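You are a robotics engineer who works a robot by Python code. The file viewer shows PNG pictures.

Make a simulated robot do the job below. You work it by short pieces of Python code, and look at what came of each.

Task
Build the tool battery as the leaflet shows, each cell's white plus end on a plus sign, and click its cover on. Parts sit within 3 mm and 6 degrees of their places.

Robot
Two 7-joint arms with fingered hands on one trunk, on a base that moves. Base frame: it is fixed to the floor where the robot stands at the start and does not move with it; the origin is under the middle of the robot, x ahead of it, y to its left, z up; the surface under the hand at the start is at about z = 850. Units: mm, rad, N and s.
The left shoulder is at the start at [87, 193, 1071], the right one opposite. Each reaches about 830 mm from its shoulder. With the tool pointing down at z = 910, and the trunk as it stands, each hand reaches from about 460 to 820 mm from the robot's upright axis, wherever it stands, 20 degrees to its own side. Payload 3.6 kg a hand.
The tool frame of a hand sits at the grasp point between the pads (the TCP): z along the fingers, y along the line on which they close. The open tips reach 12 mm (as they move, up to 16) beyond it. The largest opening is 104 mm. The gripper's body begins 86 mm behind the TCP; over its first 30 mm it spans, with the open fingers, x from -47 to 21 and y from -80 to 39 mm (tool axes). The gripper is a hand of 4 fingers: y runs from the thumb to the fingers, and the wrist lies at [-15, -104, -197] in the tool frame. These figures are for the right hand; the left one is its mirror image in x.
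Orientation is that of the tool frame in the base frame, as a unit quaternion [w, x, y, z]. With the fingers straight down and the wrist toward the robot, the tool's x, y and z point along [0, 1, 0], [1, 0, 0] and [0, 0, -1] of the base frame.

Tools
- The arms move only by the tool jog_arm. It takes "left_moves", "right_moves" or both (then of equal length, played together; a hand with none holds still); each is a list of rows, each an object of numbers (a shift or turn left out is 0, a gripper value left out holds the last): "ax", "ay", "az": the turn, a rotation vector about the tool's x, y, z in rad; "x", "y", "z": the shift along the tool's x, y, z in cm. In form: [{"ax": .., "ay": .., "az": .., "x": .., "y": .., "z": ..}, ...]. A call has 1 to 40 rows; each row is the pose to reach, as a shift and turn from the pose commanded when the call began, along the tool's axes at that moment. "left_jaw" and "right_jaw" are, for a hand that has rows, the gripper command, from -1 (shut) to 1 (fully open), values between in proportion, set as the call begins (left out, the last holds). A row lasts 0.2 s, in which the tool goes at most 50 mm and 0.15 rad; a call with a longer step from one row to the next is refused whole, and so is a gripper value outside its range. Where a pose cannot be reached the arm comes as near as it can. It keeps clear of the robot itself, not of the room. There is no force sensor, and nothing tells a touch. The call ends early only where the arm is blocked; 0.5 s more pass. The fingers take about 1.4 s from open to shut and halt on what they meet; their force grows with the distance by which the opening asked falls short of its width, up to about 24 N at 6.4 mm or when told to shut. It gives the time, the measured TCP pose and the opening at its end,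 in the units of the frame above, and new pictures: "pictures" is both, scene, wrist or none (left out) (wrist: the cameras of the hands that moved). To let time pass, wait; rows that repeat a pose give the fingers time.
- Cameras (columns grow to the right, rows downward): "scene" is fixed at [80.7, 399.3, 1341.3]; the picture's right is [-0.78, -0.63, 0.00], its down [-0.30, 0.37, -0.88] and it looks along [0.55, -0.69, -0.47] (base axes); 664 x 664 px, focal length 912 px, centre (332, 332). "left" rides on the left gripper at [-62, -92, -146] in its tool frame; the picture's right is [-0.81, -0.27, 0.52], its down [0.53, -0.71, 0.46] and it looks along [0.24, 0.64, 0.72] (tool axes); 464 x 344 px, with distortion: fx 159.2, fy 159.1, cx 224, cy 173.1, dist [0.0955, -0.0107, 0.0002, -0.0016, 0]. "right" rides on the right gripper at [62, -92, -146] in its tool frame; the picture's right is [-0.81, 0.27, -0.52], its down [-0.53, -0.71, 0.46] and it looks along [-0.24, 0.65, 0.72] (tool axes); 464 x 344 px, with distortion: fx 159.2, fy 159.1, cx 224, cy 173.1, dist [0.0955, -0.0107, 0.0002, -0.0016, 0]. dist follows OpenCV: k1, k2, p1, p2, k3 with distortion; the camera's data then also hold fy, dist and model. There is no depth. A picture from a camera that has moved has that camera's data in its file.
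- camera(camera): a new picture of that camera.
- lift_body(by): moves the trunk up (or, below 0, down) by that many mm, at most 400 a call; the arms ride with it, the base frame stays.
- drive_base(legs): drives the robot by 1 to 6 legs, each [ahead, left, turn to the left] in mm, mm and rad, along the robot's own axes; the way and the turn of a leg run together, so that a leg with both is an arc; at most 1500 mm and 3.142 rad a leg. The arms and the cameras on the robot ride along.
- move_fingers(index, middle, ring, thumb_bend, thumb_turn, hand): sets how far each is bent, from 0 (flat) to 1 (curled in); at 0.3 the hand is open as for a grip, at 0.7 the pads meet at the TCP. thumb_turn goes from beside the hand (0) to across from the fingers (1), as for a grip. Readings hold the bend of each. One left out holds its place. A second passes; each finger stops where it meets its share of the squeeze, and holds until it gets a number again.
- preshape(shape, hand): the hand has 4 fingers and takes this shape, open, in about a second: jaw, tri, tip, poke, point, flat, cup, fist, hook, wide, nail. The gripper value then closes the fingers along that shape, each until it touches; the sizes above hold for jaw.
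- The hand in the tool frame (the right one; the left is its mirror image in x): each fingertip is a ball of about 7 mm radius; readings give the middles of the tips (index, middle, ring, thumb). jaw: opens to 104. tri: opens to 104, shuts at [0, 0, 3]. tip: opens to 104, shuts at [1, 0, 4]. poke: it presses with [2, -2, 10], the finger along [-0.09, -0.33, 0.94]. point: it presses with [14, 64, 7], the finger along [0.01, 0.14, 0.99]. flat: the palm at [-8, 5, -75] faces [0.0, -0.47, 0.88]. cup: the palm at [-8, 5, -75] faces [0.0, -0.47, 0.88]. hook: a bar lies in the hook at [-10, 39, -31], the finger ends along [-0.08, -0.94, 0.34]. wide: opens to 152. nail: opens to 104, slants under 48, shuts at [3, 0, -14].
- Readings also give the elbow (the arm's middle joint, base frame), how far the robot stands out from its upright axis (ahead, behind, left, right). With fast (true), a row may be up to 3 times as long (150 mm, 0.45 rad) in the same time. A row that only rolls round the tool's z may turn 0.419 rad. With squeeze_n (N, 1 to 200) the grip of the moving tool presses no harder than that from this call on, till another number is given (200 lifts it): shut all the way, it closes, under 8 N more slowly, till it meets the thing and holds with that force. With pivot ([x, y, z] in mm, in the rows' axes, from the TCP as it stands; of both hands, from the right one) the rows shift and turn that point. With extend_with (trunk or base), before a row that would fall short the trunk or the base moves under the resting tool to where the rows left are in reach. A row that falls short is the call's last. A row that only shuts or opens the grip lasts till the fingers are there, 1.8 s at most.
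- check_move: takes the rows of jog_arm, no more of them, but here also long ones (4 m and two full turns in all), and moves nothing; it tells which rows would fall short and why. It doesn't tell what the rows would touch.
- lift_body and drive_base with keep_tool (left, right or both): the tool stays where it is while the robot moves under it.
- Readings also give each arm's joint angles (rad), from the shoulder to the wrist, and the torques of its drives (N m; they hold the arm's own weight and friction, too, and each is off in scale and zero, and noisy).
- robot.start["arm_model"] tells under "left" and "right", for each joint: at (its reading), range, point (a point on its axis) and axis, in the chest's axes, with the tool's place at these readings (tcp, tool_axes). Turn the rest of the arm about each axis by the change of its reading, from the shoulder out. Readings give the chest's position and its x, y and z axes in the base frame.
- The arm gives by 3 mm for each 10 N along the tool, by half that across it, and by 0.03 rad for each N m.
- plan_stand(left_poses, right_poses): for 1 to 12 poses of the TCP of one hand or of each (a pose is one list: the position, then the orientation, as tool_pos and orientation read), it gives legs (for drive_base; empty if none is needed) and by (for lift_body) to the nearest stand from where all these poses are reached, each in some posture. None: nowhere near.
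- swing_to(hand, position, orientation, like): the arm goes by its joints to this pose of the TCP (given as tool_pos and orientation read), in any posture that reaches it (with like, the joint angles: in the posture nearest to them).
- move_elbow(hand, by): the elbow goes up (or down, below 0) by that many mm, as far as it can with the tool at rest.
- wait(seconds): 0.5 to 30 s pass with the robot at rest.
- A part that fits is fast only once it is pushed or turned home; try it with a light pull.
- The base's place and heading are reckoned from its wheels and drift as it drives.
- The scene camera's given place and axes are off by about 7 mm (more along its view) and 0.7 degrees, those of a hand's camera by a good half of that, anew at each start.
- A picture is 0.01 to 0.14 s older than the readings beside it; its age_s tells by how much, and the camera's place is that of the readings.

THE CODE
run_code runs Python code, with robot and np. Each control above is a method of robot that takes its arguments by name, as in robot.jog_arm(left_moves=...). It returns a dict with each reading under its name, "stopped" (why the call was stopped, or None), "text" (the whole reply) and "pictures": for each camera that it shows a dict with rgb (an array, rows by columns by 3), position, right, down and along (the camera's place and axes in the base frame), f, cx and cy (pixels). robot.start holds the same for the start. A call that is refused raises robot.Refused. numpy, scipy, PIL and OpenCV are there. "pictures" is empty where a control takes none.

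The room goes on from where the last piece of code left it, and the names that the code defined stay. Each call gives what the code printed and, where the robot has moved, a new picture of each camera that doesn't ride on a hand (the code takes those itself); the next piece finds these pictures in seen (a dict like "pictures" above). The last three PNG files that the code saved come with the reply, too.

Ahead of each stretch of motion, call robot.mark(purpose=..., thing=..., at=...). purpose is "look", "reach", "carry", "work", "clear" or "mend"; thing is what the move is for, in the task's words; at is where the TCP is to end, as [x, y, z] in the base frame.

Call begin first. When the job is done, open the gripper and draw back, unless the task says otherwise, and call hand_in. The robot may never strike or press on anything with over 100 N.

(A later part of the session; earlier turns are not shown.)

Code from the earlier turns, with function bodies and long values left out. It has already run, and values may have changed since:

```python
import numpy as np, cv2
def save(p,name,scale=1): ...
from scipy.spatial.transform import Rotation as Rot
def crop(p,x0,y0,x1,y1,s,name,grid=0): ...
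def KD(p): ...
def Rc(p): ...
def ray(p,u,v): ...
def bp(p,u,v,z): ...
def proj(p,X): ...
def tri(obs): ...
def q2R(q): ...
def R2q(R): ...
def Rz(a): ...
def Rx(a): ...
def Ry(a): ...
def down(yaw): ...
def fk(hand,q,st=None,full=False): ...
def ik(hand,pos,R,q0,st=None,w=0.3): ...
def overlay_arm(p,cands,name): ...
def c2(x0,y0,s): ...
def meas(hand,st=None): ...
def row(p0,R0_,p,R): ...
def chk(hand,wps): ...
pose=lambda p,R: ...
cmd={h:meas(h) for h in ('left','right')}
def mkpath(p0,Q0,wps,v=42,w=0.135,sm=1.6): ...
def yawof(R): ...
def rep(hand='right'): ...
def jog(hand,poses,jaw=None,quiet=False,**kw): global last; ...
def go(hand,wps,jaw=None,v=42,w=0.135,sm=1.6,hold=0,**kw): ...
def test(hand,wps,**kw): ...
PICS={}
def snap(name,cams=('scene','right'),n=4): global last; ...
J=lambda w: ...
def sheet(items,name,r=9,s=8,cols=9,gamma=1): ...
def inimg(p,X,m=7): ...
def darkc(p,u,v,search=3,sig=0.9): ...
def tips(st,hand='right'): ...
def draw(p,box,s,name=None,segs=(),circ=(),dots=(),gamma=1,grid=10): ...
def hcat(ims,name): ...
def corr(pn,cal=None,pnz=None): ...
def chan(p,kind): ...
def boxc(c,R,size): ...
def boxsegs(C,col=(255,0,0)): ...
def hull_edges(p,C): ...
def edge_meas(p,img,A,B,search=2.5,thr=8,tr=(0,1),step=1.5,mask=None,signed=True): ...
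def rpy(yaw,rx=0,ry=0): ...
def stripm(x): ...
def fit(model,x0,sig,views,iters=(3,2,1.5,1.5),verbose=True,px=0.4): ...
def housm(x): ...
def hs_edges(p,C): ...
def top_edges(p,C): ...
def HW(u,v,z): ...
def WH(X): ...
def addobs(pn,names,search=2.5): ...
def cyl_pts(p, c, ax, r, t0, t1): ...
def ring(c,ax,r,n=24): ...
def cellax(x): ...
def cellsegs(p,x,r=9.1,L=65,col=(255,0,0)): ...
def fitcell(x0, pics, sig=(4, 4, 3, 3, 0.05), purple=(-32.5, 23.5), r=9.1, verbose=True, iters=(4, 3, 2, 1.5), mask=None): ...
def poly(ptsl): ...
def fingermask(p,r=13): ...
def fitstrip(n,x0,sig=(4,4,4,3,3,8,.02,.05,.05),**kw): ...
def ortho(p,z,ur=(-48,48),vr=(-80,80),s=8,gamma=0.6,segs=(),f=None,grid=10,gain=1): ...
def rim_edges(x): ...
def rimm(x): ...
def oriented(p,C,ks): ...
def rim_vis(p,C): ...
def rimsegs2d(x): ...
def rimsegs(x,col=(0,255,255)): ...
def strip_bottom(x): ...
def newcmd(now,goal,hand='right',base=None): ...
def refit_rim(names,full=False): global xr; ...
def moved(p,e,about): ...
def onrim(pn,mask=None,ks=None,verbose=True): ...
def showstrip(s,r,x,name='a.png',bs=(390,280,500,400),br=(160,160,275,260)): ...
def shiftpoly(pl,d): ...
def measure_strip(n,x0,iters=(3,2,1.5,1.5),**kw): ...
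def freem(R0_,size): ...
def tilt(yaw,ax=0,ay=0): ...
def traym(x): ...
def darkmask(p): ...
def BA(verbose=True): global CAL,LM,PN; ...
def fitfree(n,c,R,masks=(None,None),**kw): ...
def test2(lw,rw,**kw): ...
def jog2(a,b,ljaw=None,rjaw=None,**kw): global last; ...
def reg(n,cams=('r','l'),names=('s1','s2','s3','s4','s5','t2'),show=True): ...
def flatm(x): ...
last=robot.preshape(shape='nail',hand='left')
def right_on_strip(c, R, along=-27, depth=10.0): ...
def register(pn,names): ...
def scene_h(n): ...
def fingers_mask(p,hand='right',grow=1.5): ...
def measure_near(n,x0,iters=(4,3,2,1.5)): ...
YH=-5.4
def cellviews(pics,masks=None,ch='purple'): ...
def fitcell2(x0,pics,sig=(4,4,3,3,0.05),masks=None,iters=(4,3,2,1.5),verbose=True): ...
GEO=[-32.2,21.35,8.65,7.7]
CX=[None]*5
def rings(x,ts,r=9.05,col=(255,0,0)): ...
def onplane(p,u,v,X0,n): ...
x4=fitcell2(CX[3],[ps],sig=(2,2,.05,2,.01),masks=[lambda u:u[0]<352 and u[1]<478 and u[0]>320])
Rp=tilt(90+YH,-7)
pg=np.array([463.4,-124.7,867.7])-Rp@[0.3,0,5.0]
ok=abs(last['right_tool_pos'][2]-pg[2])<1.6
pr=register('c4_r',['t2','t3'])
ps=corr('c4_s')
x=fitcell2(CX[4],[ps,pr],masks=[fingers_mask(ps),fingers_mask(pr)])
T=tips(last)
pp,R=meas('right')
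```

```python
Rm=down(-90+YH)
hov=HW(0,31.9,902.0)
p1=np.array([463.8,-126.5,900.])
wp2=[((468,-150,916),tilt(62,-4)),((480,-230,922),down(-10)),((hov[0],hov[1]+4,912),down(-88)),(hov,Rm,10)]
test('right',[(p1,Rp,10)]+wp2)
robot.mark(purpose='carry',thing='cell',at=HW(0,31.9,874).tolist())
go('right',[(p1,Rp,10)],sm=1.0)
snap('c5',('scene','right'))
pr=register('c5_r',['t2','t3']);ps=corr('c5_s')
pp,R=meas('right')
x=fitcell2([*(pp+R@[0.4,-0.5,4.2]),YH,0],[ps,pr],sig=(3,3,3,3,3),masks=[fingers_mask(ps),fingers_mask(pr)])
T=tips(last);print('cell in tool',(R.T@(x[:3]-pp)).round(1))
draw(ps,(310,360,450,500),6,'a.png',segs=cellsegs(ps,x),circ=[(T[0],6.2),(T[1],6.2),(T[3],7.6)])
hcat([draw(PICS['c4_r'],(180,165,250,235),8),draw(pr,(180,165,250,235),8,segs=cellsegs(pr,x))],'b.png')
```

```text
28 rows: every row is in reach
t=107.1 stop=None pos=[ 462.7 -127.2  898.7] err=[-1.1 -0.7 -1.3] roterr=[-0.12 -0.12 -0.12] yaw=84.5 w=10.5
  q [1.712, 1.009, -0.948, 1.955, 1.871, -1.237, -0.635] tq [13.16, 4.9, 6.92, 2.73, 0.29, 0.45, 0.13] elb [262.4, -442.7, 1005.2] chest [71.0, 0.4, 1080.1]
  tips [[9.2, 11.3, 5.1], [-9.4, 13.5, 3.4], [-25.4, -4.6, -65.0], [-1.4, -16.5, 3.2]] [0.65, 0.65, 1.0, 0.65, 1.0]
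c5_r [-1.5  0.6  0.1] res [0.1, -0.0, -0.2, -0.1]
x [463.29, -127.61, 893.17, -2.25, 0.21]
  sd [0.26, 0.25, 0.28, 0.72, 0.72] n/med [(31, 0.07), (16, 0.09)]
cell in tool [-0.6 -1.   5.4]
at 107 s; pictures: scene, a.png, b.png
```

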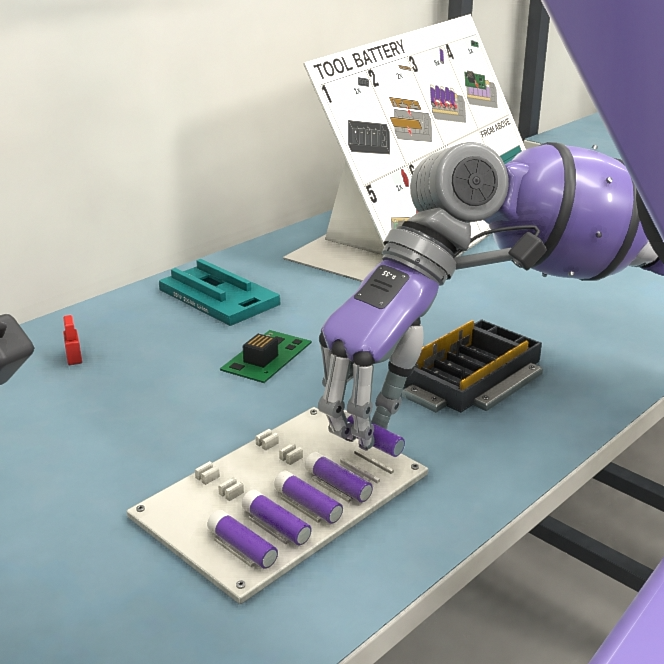

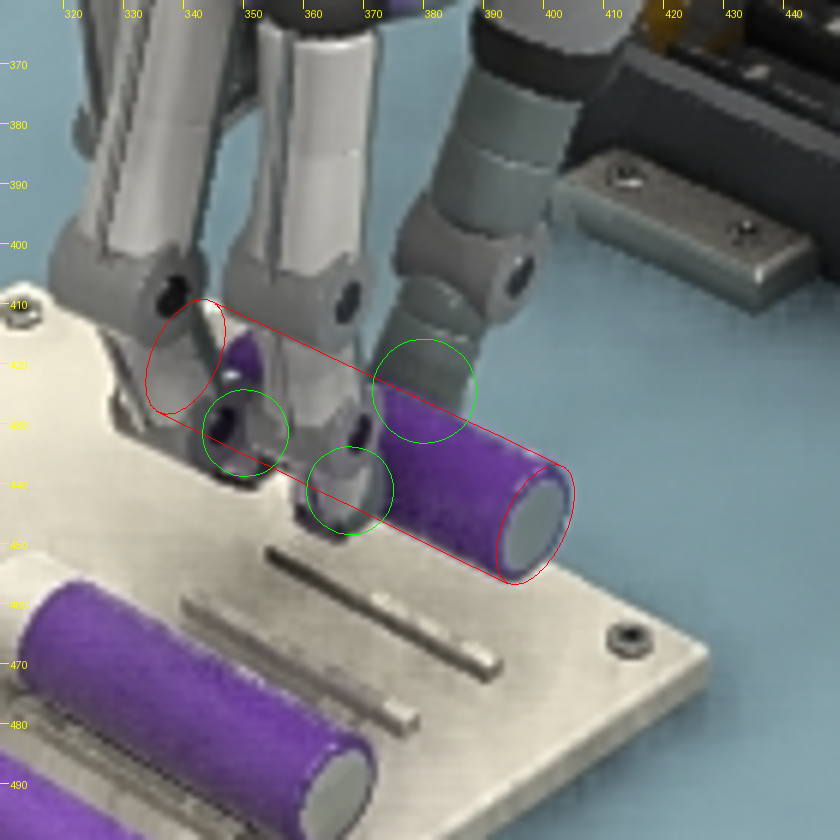

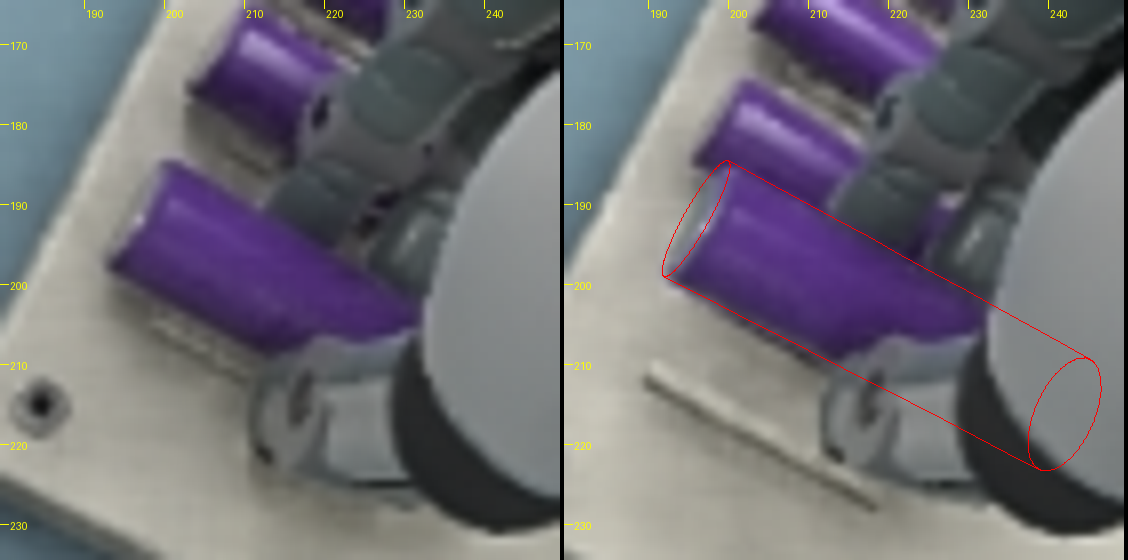

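```python
Rm=down(-90+YH-2.8)
hov=HW(0,31.9,902.5)-Rm@[-0.3,-1.0,0]
wp2=[((468,-150,916),tilt(62,-4)),((480,-230,922),down(-10)),((hov[0],hov[1]+4,912),down(-90)),(hov,Rm,10)]
test('right',wp2)
```

```text
26 rows: right hand would fall short: row 25, 26 (row 25: joint 6, 7 at its end (1 is at the shoulder); short by 3.0 mm and 1.065 rad; another posture of the arm reaches the last pose; with extend_with the robot looks for a place from which the rows are in reach)
at 107 s; pictures: scene
```

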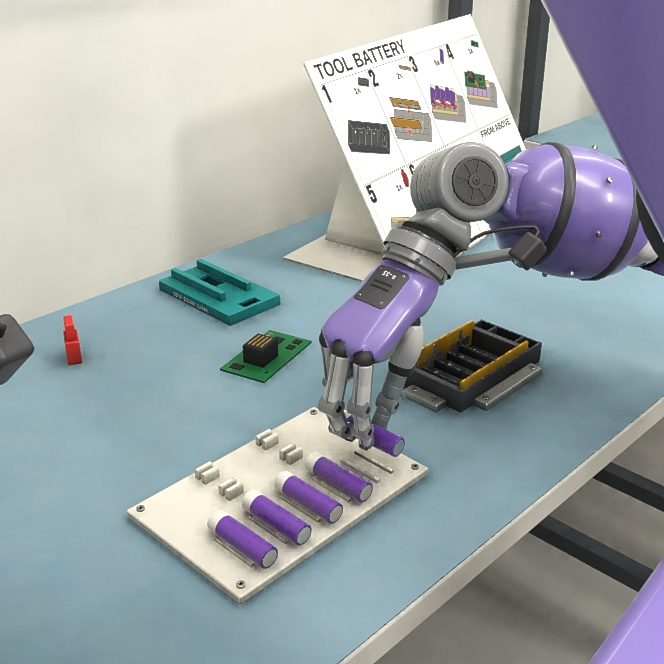

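```python
print([j['range'] for j in robot.start['arm_model']['right']['joints']] if 'joints' in robot.start['arm_model']['right'] else robot.start['arm_model']['right'])
for t in (-20,-12,-6,0,6,12,20):
  for yw in (-98.2,-102):
    Rm=tilt(yw,t)
    wp2=[((468,-150,916),tilt(62,-4)),((480,-230,922),tilt(-10,t/2)),((hov[0],hov[1]+4,912),tilt(-90,t)),(hov,Rm,10),(hov-[0,0,30],Rm,10)]
    print(t,yw,end=' ');test('right',wp2)
```

```text
{'at': [2.02685, 0.9718, -0.62622, 1.88094, -1.90799, 1.91672, -2.4953], 'range': [[-1.15192, 2.96706], [-0.40143, 2.56563], [-2.56563, 2.56563], [0.03491, 2.51327], [-2.86234, 2.86234], [-2.00713, 2.00713], [-3.00197, 3.00197]], 'point': [[20.0, -124.6, 0.0], [20.0, -192.6, 0.0], [67.4, -269.9, 23.2], [180.2, -440.6, 104.9], [187.6, -408.4, 195.7], [171.8, -297.4, 356.3], [223.9, -297.4, 338.7]], 'axis': [[0.0, -1.0, 0.0], [0.4404, 0.0, -0.8978], [0.5062, -0.8259, 0.2483], [-0.8589, -0.4569, 0.2315], [-0.0804, 0.5668, 0.8199], [-0.1932, 0.7981, -0.5706], [0.9472, 0.0, -0.3207]], 'slides': [False, False, False, False, False, False, False], 'tcp': [369.2, -282.4, 252.2], 'tool_axes': [[-0.0001, 1.0, -0.0003], [0.8262, 0.0002, 0.5634], [0.5634, -0.0001, -0.8262]]}
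-20 -98.2 29 rows: right hand would fall short: row 25, 26, 27, 28, 29 (row 25: joint 3, 6 at its end (1 is at the shoulder); short by 4.0 mm and 1.78 rad; another posture of the arm reaches the last pose; with extend_with the robot looks for a place from which the rows are in reach)
-20 -102 29 rows: right hand would fall short: row 25, 26, 27, 28, 29 (row 25: joint 3, 6 at its end (1 is at the shoulder); short by 2.0 mm and 1.763 rad; another posture of the arm reaches the last pose; with extend_with the robot looks for a place from which the rows are in reach)
-12 -98.2 29 rows: right hand would fall short: row 25, 26, 27, 28, 29 (row 25: joint 6, 7 at its end (1 is at the shoulder); short by 2.0 mm and 1.169 rad; another posture of the arm reaches the last pose; with extend_with the robot looks for a place from which the rows are in reach)
-12 -102 29 rows: right hand would fall short: row 25, 26, 27, 28, 29 (row 25: joint 6, 7 at its end (1 is at the shoulder); short by 2.0 mm and 1.117 rad; another posture of the arm reaches the last pose; with extend_with the robot looks for a place from which the rows are in reach)
-6 -98.2 29 rows: right hand would fall short: row 25, 26, 27, 28, 29 (row 25: joint 6, 7 at its end (1 is at the shoulder); short by 3.0 mm and 1.082 rad; another posture of the arm reaches the last pose; with extend_with the robot looks for a place from which the rows are in reach)
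-6 -102 29 rows: right hand would fall short: row 25, 26, 27, 28, 29 (row 25: joint 6, 7 at its end (1 is at the shoulder); short by 3.0 mm and 1.03 rad; another posture of the arm reaches the last pose; with extend_with the robot looks for a place from which the rows are in reach)
0 -98.2 29 rows: right hand would fall short: row 25, 26, 27, 28, 29 (row 25: joint 6, 7 at its end (1 is at the shoulder); short by 3.0 mm and 1.065 rad; another posture of the arm reaches the last pose; with extend_with the robot looks for a place from which the rows are in reach)
0 -102 29 rows: right hand would fall short: row 25, 26, 27, 28, 29 (row 25: joint 6, 7 at its end (1 is at the shoulder); short by 3.0 mm and 0.977 rad; another posture of the arm reaches the last pose; with extend_with the robot looks for a place from which the rows are in reach)
6 -98.2 29 rows: right hand would fall short: row 25, 26, 27, 28, 29 (row 25: joint 6, 7 at its end (1 is at the shoulder); short by 3.0 mm and 1.047 rad; another posture of the arm reaches the last pose; with extend_with the robot looks for a place from which the rows are in reach)
6 -102 29 rows: right hand would fall short: row 25, 26, 27, 28, 29 (row 25: joint 6, 7 at its end (1 is at the shoulder); short by 2.0 mm and 0.96 rad; another posture of the arm reaches the last pose; with extend_with the robot looks for a place from which the rows are in reach)
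12 -98.2 29 rows: right hand would fall short: row 25, 26, 27, 28, 29 (row 25: joint 6, 7 at its end (1 is at the shoulder); short by 2.0 mm and 1.047 rad; another posture of the arm reaches the last pose; with extend_with the robot looks for a place from which the rows are in reach)
12 -102 29 rows: right hand would fall short: row 25, 26, 27, 28, 29 (row 25: joint 6, 7 at its end (1 is at the shoulder); short by 2.0 mm and 0.942 rad; another posture of the arm reaches the last pose; with extend_with the robot looks for a place from which the rows are in reach)
20 -98.2 29 rows: right hand would fall short: row 25, 26, 27, 28, 29 (row 25: joint 6, 7 at its end (1 is at the shoulder); short by 2.0 mm and 1.03 rad; another posture of the arm reaches the last pose; with extend_with the robot looks for a place from which the rows are in reach)
20 -102 29 rows: right hand would fall short: row 25, 26, 27, 28, 29 (row 25: joint 6, 7 at its end (1 is at the shoulder); short by 2.0 mm and 0.942 rad; another posture of the arm reaches the last pose; with extend_with the robot looks for a place from which the rows are in reach)
at 107 s; pictures: scene
```

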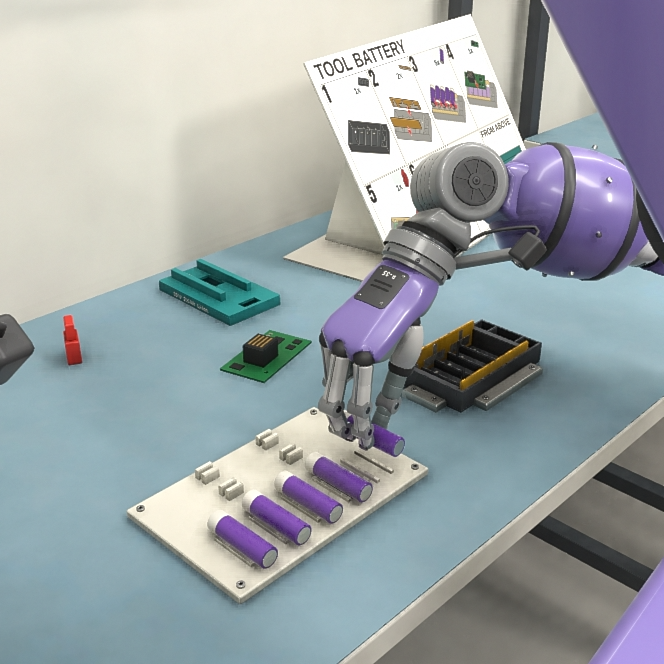

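```python
def rows(p0,Q,poses):
    out=[];prev=np.zeros(3)
    for p,R in poses:
        r=row(p0,Q,p,R);rv=np.array([r['ax'],r['ay'],r['az']]);n=np.linalg.norm(rv)
        if n>1:
            alt=rv*(1-2*np.pi/n)
            if np.linalg.norm(alt-prev)<np.linalg.norm(rv-prev): rv=alt
        r.update(ax=float(rv[0]),ay=float(rv[1]),az=float(rv[2]));prev=rv;out.append(r)
    return out
def jog(hand,poses,jaw=None,quiet=False,**kw):
    global last
    a={hand+'_moves':rows(*cmd[hand],poses)}
    if jaw is not None: a[hand+'_jaw']=float(jaw)
    last=robot.jog_arm(**a,**kw)
    cmd[hand]=(np.array(poses[-1][0],float),poses[-1][1])
    if last['stopped'] or 'short' in last['text']: print(last['text'][:700])
    if not quiet: rep(hand)
    return last
def test(hand,wps,**kw):
    ps=mkpath(*cmd[hand],wps,**kw)
    print(len(ps),'rows:',robot.check_move(**{hand+'_moves':rows(*cmd[hand],ps)})['text'].split('\n')[0])
def predq(hand,wps,show=4,**kw):
    q=np.array(last[hand+'_joint angles']);ps=mkpath(*cmd[hand],wps,**kw)
    for i,(p,R) in enumerate(ps):
        q,e=ik(hand,p,R,q,w=1)
        if i%show==0 or i==len(ps)-1: print(i,q.round(2),round(e,1),fk(hand,q,full=True)[2][3].round())
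    return q
for yw in (-98.2,-104):
    Rm=tilt(yw,0)
    wp2=[((468,-150,916),tilt(62,-4)),((480,-230,922),tilt(-10,0)),((hov[0],hov[1]+4,912),tilt(-90,0)),(hov,Rm,10),(hov-[0,0,30],Rm,10)]
    test('right',wp2);predq('right',wp2)
```

```text
29 rows: every row is in reach
0 [ 1.72  1.02 -0.95  1.97  1.86 -1.22 -0.59] 0.0 [ 259. -446. 1004.]
4 [ 1.76  1.17 -0.95  2.16  1.56 -1.15  0.02] 0.0 [ 227. -469. 1026.]
8 [ 1.78  1.22 -0.96  2.29  1.24 -1.28  0.64] 0.0 [ 214. -477. 1035.]
12 [ 1.83  1.15 -0.98  2.33  1.04 -1.62  1.16] 0.0 [ 233. -468. 1034.]
16 [ 1.86  1.04 -1.03  2.27  0.94 -1.98  1.6 ] 0.0 [ 264. -448. 1028.]
20 [ 2.38  0.99 -1.67  2.12  1.19 -1.99  2.18] 0.0 [ 280. -437. 1106.]
24 [ 2.54  0.88 -1.94  1.9   1.44 -1.99  2.59] 0.0 [ 296. -416. 1137.]
28 [ 2.48  0.88 -1.96  1.89  1.41 -1.94  2.65] 0.0 [ 301. -414. 1125.]
30 rows: every row is in reach
0 [ 1.72  1.02 -0.95  1.97  1.86 -1.22 -0.59] 0.0 [ 259. -446. 1004.]
4 [ 1.76  1.16 -0.95  2.16  1.56 -1.15  0.01] 0.0 [ 227. -469. 1026.]
8 [ 1.78  1.22 -0.96  2.29  1.25 -1.28  0.63] 0.0 [ 214. -477. 1035.]
12 [ 1.83  1.16 -0.98  2.33  1.05 -1.61  1.15] 0.0 [ 232. -468. 1034.]
16 [ 1.86  1.04 -1.03  2.28  0.94 -1.97  1.59] 0.0 [ 263. -449. 1028.]
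20 [ 2.36  0.99 -1.65  2.12  1.18 -1.99  2.16] 0.0 [ 279. -438. 1104.]
24 [ 2.55  0.88 -1.95  1.9   1.45 -1.99  2.59] 0.0 [ 296. -415. 1141.]
28 [ 2.5   0.85 -1.99  1.84  1.48 -1.95  2.72] 0.0 [ 306. -409. 1131.]
29 [ 2.49  0.85 -2.    1.84  1.48 -1.94  2.73] 0.0 [ 306. -408. 1129.]
at 107 s; pictures: scene
```

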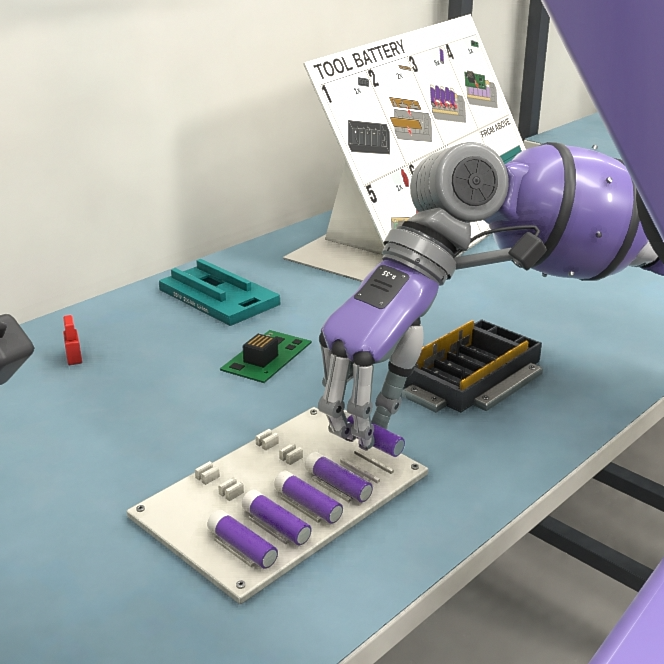

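```python
Rm=tilt(-98.2,5)
hov=HW(0,31.9,898)-Rm@[-0.3,-1.0,5.0]
wp2=[((468,-150,916),tilt(62,-3)),((480,-235,924),tilt(-10,10)),((hov[0],hov[1]+8,915),tilt(-80,10)),(hov,Rm,10)]
test('right',wp2);q=predq('right',wp2)
robot.mark(purpose='carry',thing='cell',at=HW(0,31.9,874).tolist())
go('right',wp2)
snap('c6',('scene','right'))
draw(PICS['c6_r'],(0,0,464,344),2.2,'a.png',grid=50)
draw(PICS['c6_s'],(390,280,560,430),6,'b.png')
```

```text
26 rows: every row is in reach
0 [ 1.72  1.02 -0.95  1.97  1.86 -1.23 -0.59] 0.0 [ 259. -446. 1004.]
4 [ 1.78  1.14 -0.96  2.14  1.57 -1.2   0.02] 0.0 [ 234. -466. 1027.]
8 [ 1.84  1.17 -0.98  2.21  1.34 -1.37  0.6 ] 0.0 [ 230. -469. 1037.]
12 [ 1.91  1.11 -1.02  2.18  1.22 -1.67  1.07] 0.0 [ 246. -461. 1042.]
16 [ 1.92  1.07 -1.05  2.14  1.14 -1.91  1.53] 0.0 [ 259. -453. 1041.]
20 [ 2.18  1.06 -1.38  2.04  1.24 -1.99  2.04] 0.0 [ 266. -450. 1076.]
24 [ 2.46  0.96 -1.8   1.9   1.43 -1.99  2.54] 0.0 [ 284. -431. 1120.]
25 [ 2.47  0.94 -1.83  1.89  1.45 -1.99  2.58] 0.0 [ 287. -428. 1123.]
t=112.6 stop=None pos=[ 488.  -305.2  902. ] err=[ 1.1  0.1 -0.9] roterr=[-0.08 -0.33  0.15] yaw=-98.0 w=10.2
  q [2.423, 0.946, -1.763, 1.887, 1.422, -2.021, 2.574] tq [13.44, -0.77, 6.23, 0.52, -0.62, -0.77, 0.1] elb [289.5, -430.9, 1116.3] chest [71.5, 0.4, 1079.6]
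  tips [[9.2, 11.3, 5.1], [-9.4, 13.5, 3.4], [-24.6, -3.2, -64.9], [-0.7, -15.5, 2.9]] [0.65, 0.66, 1.0, 0.65, 1.0]
at 113 s; pictures: scene, a.png, b.png
```

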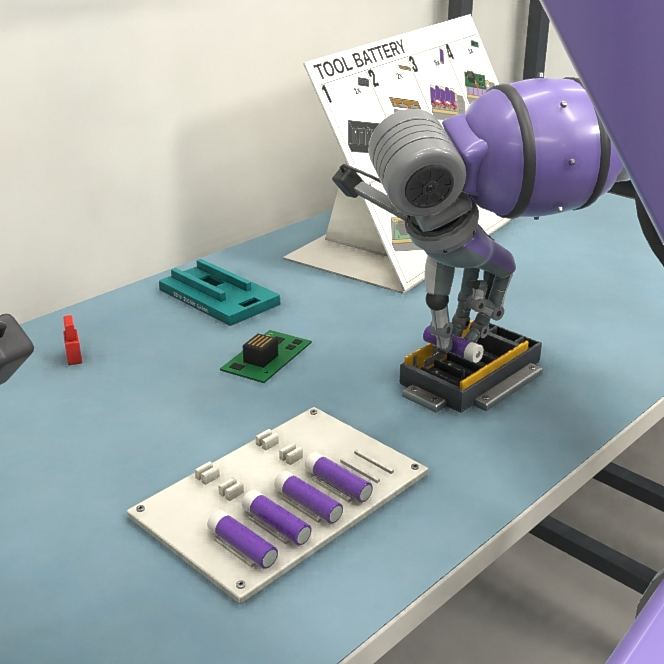

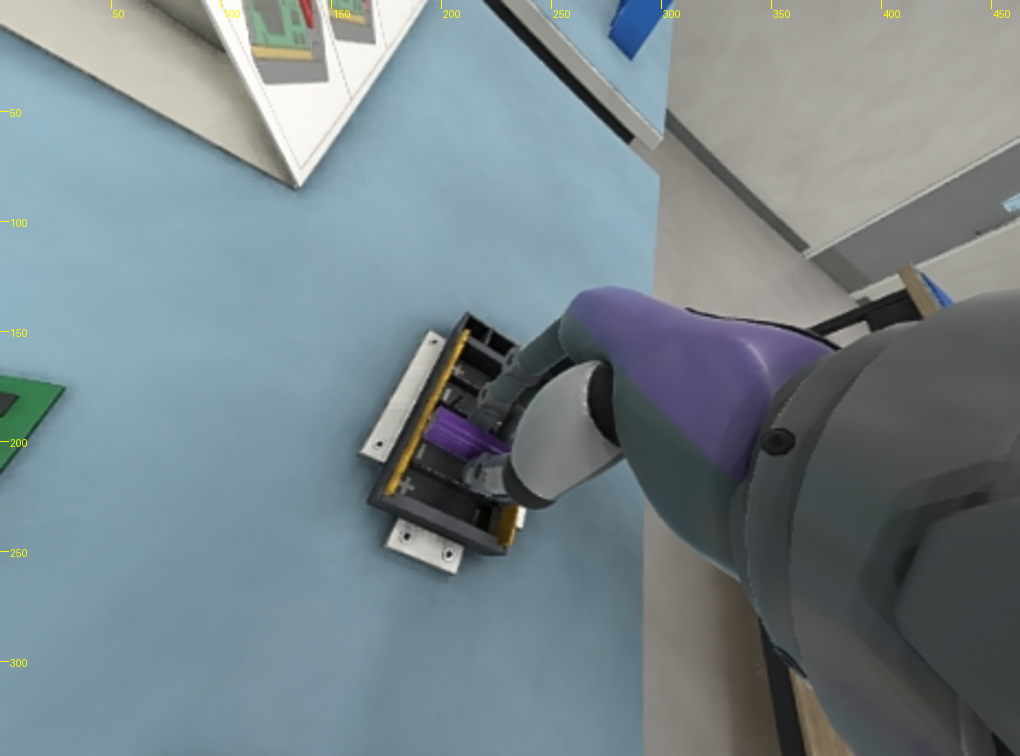

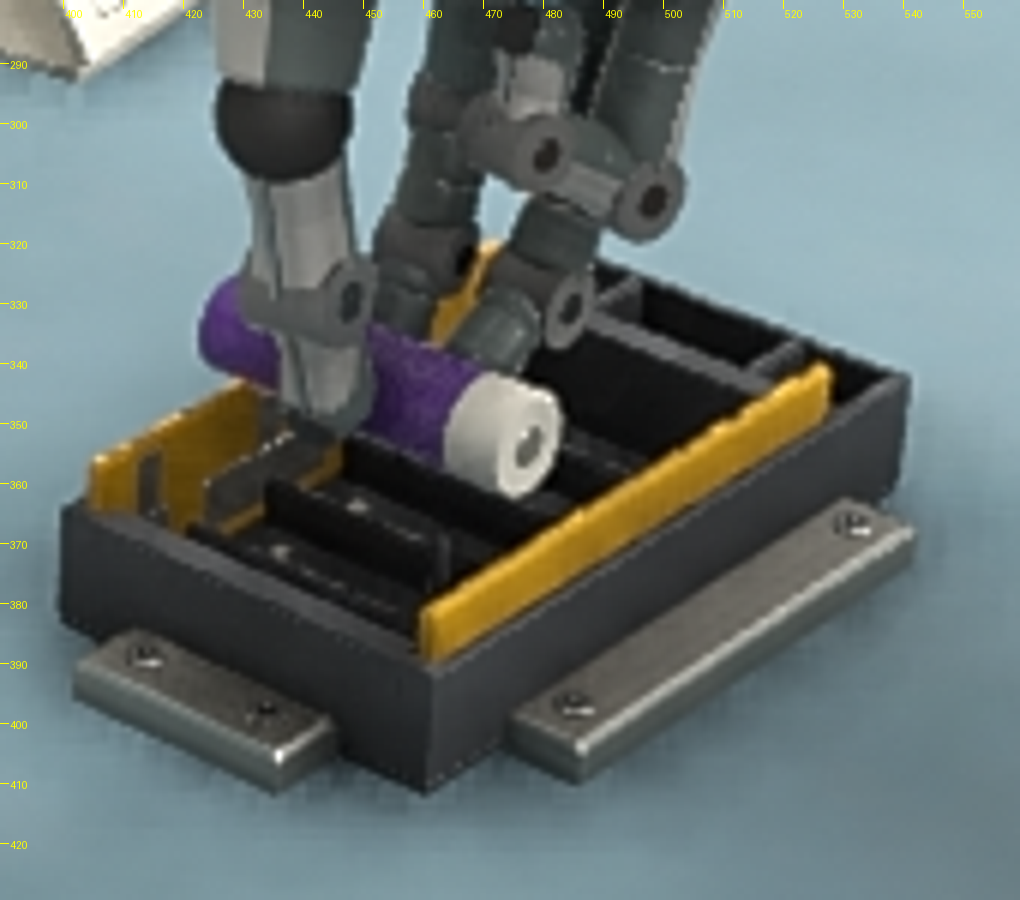

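```python
pr=register('c6_r',['s1','s2','s5','s6']);ps=scene_h('c6')
pp,R=meas('right')
x=fitcell2([*(pp+R@[-0.3,-1,5.2]),174.6,0],[ps,pr],sig=(3,3,3,3,3),masks=[fingers_mask(ps),fingers_mask(pr)])
print('housing frame',WH(x[:3]).round(2),'in tool',(R.T@(x[:3]-pp)).round(1))
def stripsegs(z=882.7):
    sg=[]
    for s in(1,-1):
        for u in(33.2,36.2): sg.append((HW(s*u,-42,z),HW(s*u,62,z),(0,255,255)))
    return sg
draw(ps,(395,305,505,395),9,'a.png',segs=cellsegs(ps,x,r=9,L=64.4)+stripsegs())
draw(pr,(160,140,260,260),8,'b.png',segs=cellsegs(pr,x,r=9,L=64.4)+stripsegs(),gamma=0.7)
```

```text
c6_r [ 0.2 -0.2  0. ] res [-0.0, -0.0, 0.0, -0.0, 0.1, 0.1, -0.2, -0.1]
x [488.64, -301.74, 898.18, 172.01, 1.0]
  sd [0.28, 0.33, 0.58, 0.46, 1.06] n/med [(15, 0.08), (22, 0.32)]
housing frame [  1.65  34.21 898.18] in tool [ 0.1 -3.2  4.1]
at 113 s; pictures: a.png, b.png
```

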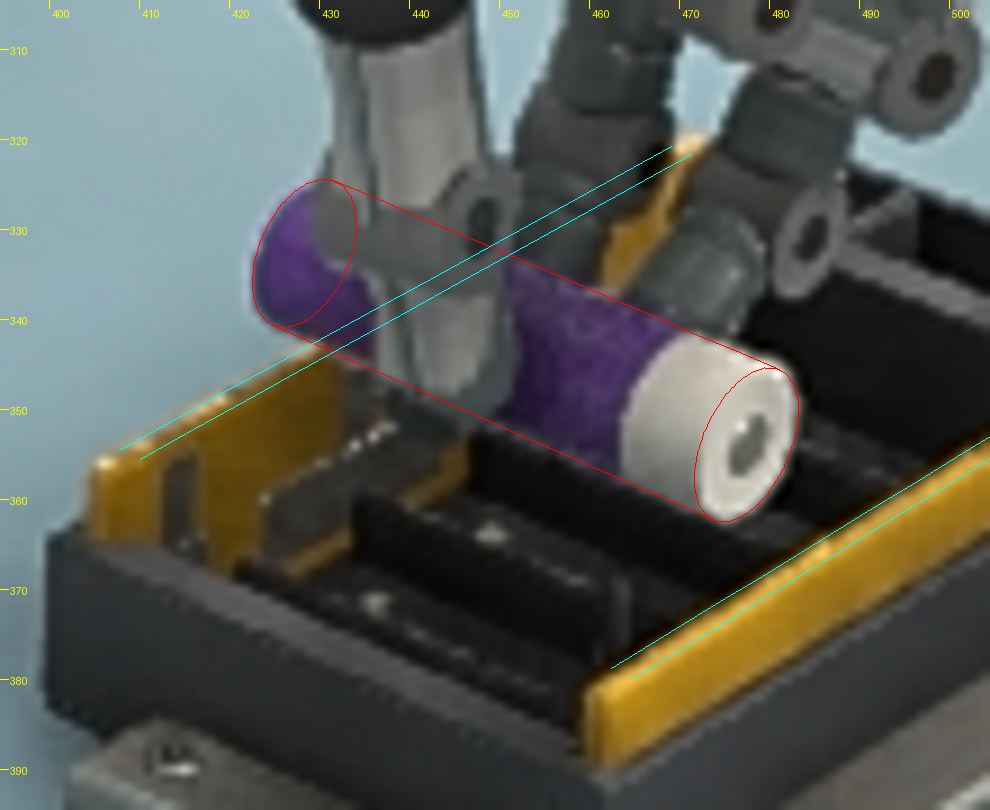

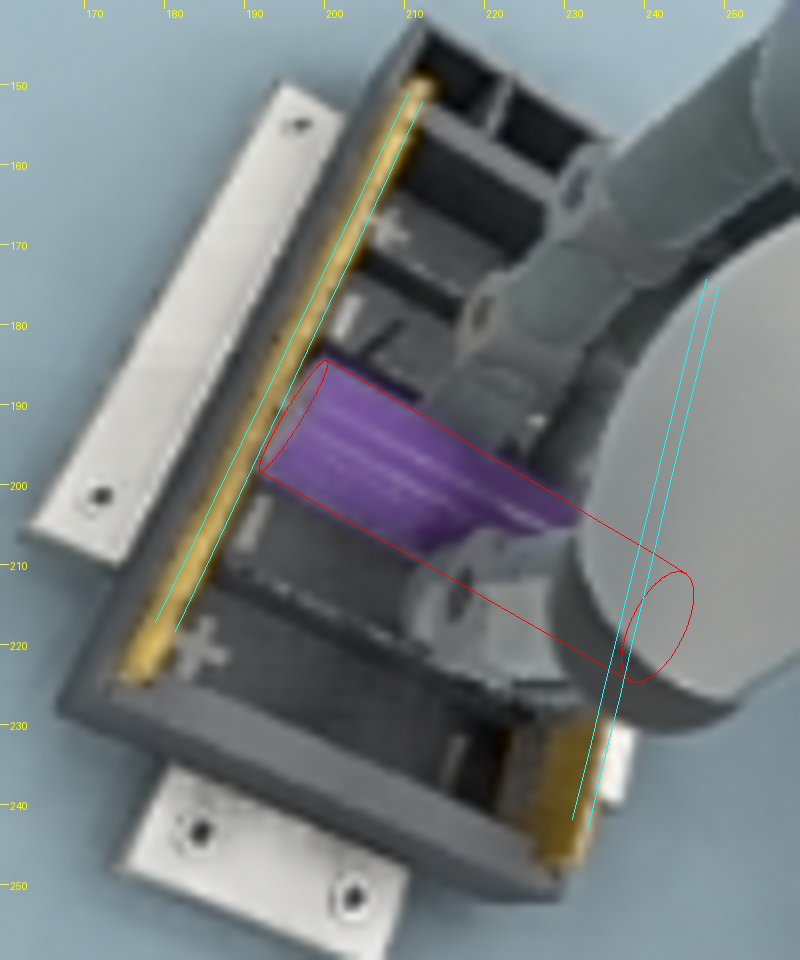

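```python
WEND=31.6
def cellviews2(pics,masks=None):
    # as cellviews, plus the outline of the white cap where it stands against something darker
    pts0,V=cellviews(pics,masks);n=4*len(pics)+72
    def pts(x,g=None):
        g=GEO if g is None else g
        c=np.array(x[:3]);ax=cellax(x);P_=[]
        for p in pics: P_+=cyl_pts(p,c,ax,9.0,g[1]+1.5,WEND)
        return np.r_[pts0(x,g),np.array(P_),ring(c+ax*WEND,ax,9.0)]
    def mk(k):
        def ed(p,C):
            o=n+4*len(pics);cen=proj(p,(C[o:o+24].mean(0)*3+C[4*len(pics)+24:4*len(pics)+48].mean(0))/4)[0]
            def orient(i,j):
                a,b=proj(p,[C[i],C[j]]);t=b-a
                return (i,j) if (np.array([t[1],-t[0]])@((a+b)/2-cen)>0) else (j,i)
            out=[orient(n+4*k,n+4*k+1),orient(n+4*k+2,n+4*k+3)]
            cc=C[o:o+24].mean(0);c0=C[4*len(pics):4*len(pics)+24].mean(0);ax=(cc-c0)/np.linalg.norm(cc-c0);face=(p['position']-cc)@ax>0
            for i in range(0,24,3):
                m=(C[o+i]+C[o+(i+3)%24])/2;v=p['position']-m;s=(m-cc)@v/np.linalg.norm(v)/9
                if (face and s<-0.15) or (not face and s>0.2): out.append(orient(o+i,o+(i+3)%24))
            return out
        return ed
    return pts,V+[(p,'gray',mk(k),25,masks[k] if masks else None) for k,p in enumerate(pics) if p['cam']=='scene']
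def thumbmask(p):
    T=tips(p['st']);pp,R=meas('right',p['st']);bl=[]
    for t in np.linspace(0,1,6):
        bl+=[(T[3]+t*(pp+R@[0,-27,-16.5]-T[3]),9.0),(T[0]+t*(pp+R@[9,19,-9]-T[0]),7.5),(T[1]+t*(pp+R@[-9,27,-7]-T[1]),7.5),
             (pp+R@[0,-27-9*t,-16.5-25*t],10),(pp+R@[9,19+8*t,-9-24*t],9),(pp+R@[-10,27+9*t,-7-20*t],9),(pp+R@[0,-36-4*t,-45-40*t],14+5*t)]
    cs=[(proj(p,X)[0],(r+0.8)*p['f']/((X-p['position'])@p['along'])) for X,r in bl]
    return lambda u: any(np.hypot(*(u-c))<rr for c,rr in cs)
def fitcell3(x0,pics,sig=(3,3,3,3,3),iters=(3,2,1.5,1.5),masks='hand',verbose=True):
    pts,V=cellviews2(pics,[thumbmask(p) for p in pics] if masks=='hand' else masks)
    return fit(pts,x0,sig,V,iters=iters,verbose=verbose)
x=fitcell3(x,[ps,pr]);print(WH(x[:3]).round(2),(R.T@(x[:3]-pp)).round(1))
for pt in (-2,0,2):
    y=fitcell3([*x[:4],pt],[ps,pr],sig=(3,3,3,3,.01));print('   ',WH(y[:3]).round(2))
p5s,p5r=corr('c5_s'),corr('c5_r');p5,R5=meas('right',p5s['st'])
for pt in (-2,0,2):
    y=fitcell3([463.3,-127.6,893.2,-3,pt],[p5s,p5r],sig=(3,3,3,3,.01));print('   c5',(R5.T@(y[:3]-p5)).round(2),(R5.T@cellax(y)).round(3))
print('c6 axis in tool',(R.T@cellax(x)).round(3))
draw(ps,(410,315,495,375),12,'a.png',segs=cellsegs(ps,x,r=9,L=64))
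```

```text
x [488.34, -302.0, 898.0, 173.55, -0.29]
  sd [0.24, 0.31, 0.28, 0.46, 0.38] n/med [(17, 0.13), (21, 0.29), (20, 0.19)]
[  1.39  33.93 898.  ] [-0.1 -2.9  4.3]
x [488.8, -302.58, 897.65, 175.29, -2.0]
  sd [0.25, 0.31, 0.29, 0.38, 0.01] n/med [(14, 0.35), (21, 0.2), (21, 0.18)]
    [  1.9   33.4  897.65]
x [488.31, -301.98, 898.03, 173.41, -0.0]
  sd [0.23, 0.3, 0.27, 0.34, 0.01] n/med [(17, 0.1), (21, 0.29), (20, 0.21)]
    [  1.35  33.94 898.03]
x [487.86, -301.44, 898.43, 171.67, 2.0]
  sd [0.29, 0.36, 0.33, 0.39, 0.01] n/med [(15, 0.43), (20, 0.35), (20, 0.41)]
    [8.5000e-01 3.4440e+01 8.9843e+02]
x [462.82, -127.67, 892.42, -2.84, -2.0]
  sd [0.26, 0.28, 0.12, 0.81, 0.01] n/med [(32, 0.08), (15, 0.27), 0]
   c5 [-0.15 -1.2   6.18] [-0.998  0.042  0.042]
x [463.31, -127.55, 893.08, -2.08, 0.0]
  sd [0.23, 0.26, 0.11, 0.72, 0.01] n/med [(31, 0.07), (16, 0.07), 0]
   c5 [-0.62 -0.96  5.54] [-0.998  0.059  0.009]
x [463.68, -127.52, 893.8, -1.71, 2.0]
  sd [0.22, 0.29, 0.11, 0.77, 0.01] n/med [(31, 0.11), (15, 0.09), 0]
   c5 [-0.99 -0.82  4.84] [-0.997  0.07  -0.024]
c6 axis in tool [-1.     0.028 -0.003]
at 113 s; pictures: a.png
```

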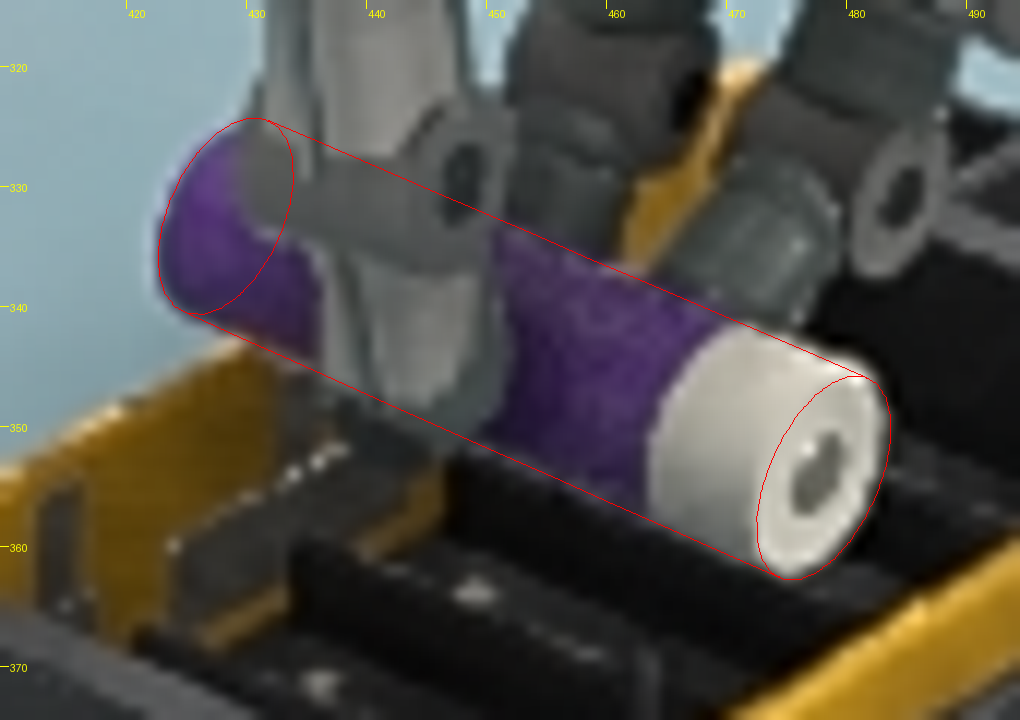

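```python
def cellcmd(x,u,v,z,yaw,dt=0,pitch=True):
    # command that brings the cell from x to (u,v,z), level, with that heading; dt leans the hand about the cell's axis
    p,R=cmd['right'];a0=cellax(x if pitch else [*x[:4],0]);a1=cellax([0,0,0,yaw,0])
    k=np.cross(a0,a1);dR=Rot.from_rotvec(k/max(np.linalg.norm(k),1e-9)*np.arcsin(np.linalg.norm(k))).as_matrix()
    R1=dR@R;dR=Rot.from_rotvec(R1[:,0]*np.radians(dt)).as_matrix()@dR
    return HW(u,v,z)+dR@(p-np.array(x[:3])),dR@R
xa=np.array(x);xa[:3]=HW(1.15,33.2,897.6)
g=cellcmd(xa,0,31.6,892.5,174.6,pitch=False)
go('right',[(*g,6)],sm=1.0)
def lookcell(n,x0,scr=('s1','s2','s5','s6'),sig=(3,3,3,3,3),boxs=(400,305,530,400),boxr=(160,140,260,260),intool=None):
    global ps,pr
    snap(n,('scene','right'));pr=register(n+'_r',list(scr));ps=scene_h(n)
    pp,R=meas('right');x=fitcell3(x0,[ps,pr],sig=sig)
    print('housing',WH(x[:3]).round(2),'tool',(R.T@(x[:3]-pp)).round(1),(R.T@cellax(x)).round(3))
    draw(ps,boxs,8,'a.png',segs=cellsegs(ps,x,r=9,L=64))
    draw(pr,boxr,8,'b.png',segs=cellsegs(pr,x,r=9,L=64),gamma=0.7)
    return x
x=lookcell('c7',[*HW(0,32,892.5),174.6,0])
```

```text
t=113.4 stop=None pos=[ 485.1 -307.5  897.3] err=[-0.5 -0.6 -0.5] roterr=[-0.07 -0.14  0.02] yaw=-97.1 w=10.2
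  q [2.489, 0.948, -1.859, 1.901, 1.44, -1.967, 2.566] tq [12.92, -0.85, 6.33, 0.75, -0.62, -0.68, 0.05] elb [284.4, -428.2, 1122.9] chest [70.6, 0.0, 1078.8]
  tips [[9.2, 11.3, 5.1], [-9.4, 13.5, 3.4], [-24.6, -3.2, -64.9], [-0.7, -15.5, 2.9]] [0.65, 0.65, 1.0, 0.65, 1.0]
c7_r [-0.5  0.3  0.1] res [0.1, -0.0, -0.0, 0.0, 0.0, 0.2, -0.1, -0.1]
x [486.61, -305.03, 892.37, 176.36, -0.29]
  sd [0.25, 0.34, 0.32, 0.51, 0.41] n/med [(13, 0.11), (21, 0.26), (20, 0.13)]
housing [-6.0000e-02  3.0750e+01  8.9237e+02] tool [ 1.2 -2.2  5.1] [-0.998  0.061 -0.003]
at 113 s; pictures: scene, a.png, b.png
```

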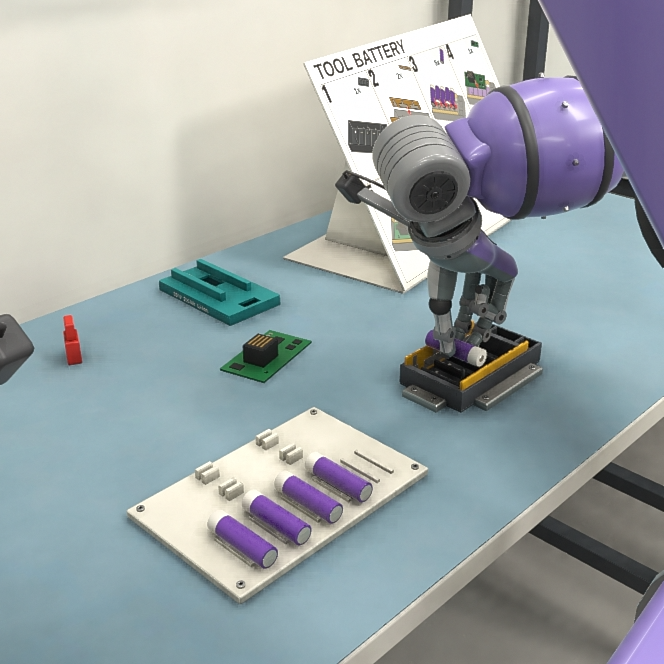

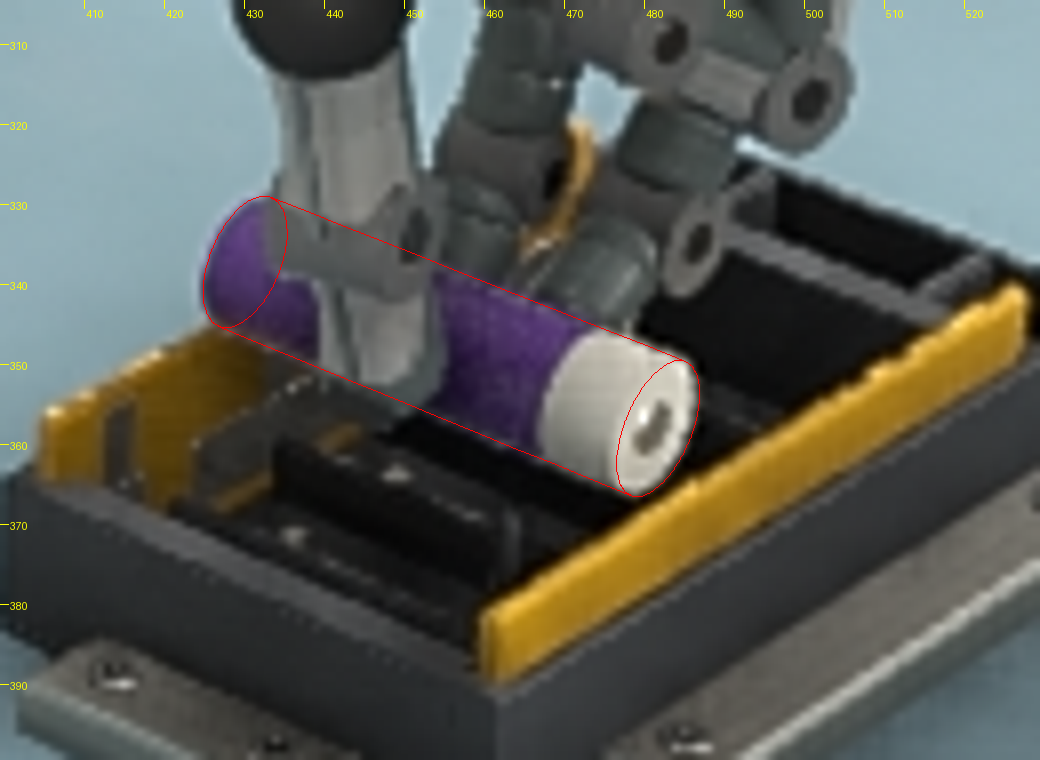

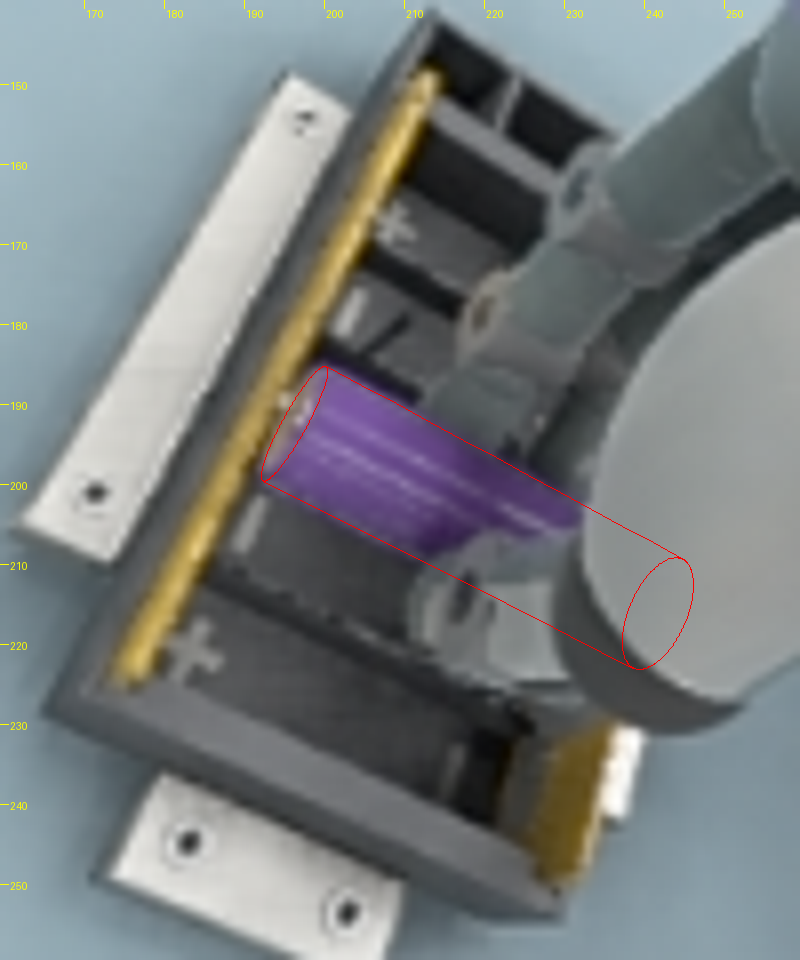

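```python
xa=np.array(x);xa[:3]=HW(-0.1,31.0,892.4);xa[3]=175.6
g=cellcmd(xa,0,31.6,879,174.6,pitch=False,dt=-2)
go('right',[(*g,4)],sm=1.0)
x=lookcell('c8',[*HW(0,31.6,879),174.6,0])
```

```text
t=114.8 stop=None pos=[ 486.7 -305.6  884.8] err=[0.9 0.5 0.3] roterr=[ 0.33 -0.04  0.  ] yaw=-98.1 w=10.4
  q [2.569, 0.897, -2.025, 1.894, 1.477, -1.883, 2.618] tq [13.5, -1.07, 5.97, 0.62, -0.63, -0.65, 0.1] elb [289.3, -417.5, 1141.0] chest [70.6, -0.7, 1079.7]
  tips [[9.2, 11.3, 5.1], [-9.4, 13.5, 3.4], [-24.6, -3.2, -64.9], [-0.7, -15.5, 2.9]] [0.65, 0.65, 1.0, 0.65, 1.0]
c8_r [ 1.   0.  -0.5] res [-0.0, -0.1, -0.0, -0.2, -0.0, 0.3, -0.1, 0.0]
x [487.35, -304.15, 879.27, 174.39, 0.92]
  sd [0.45, 0.62, 0.66, 0.59, 0.63] n/med [(9, 0.15), (12, 0.15), (6, 0.2)]
housing [6.0000e-01 3.1690e+01 8.7927e+02] tool [ 0.4 -1.2  5.6] [-0.999  0.043 -0.018]
at 115 s; pictures: scene, a.png, b.png
```

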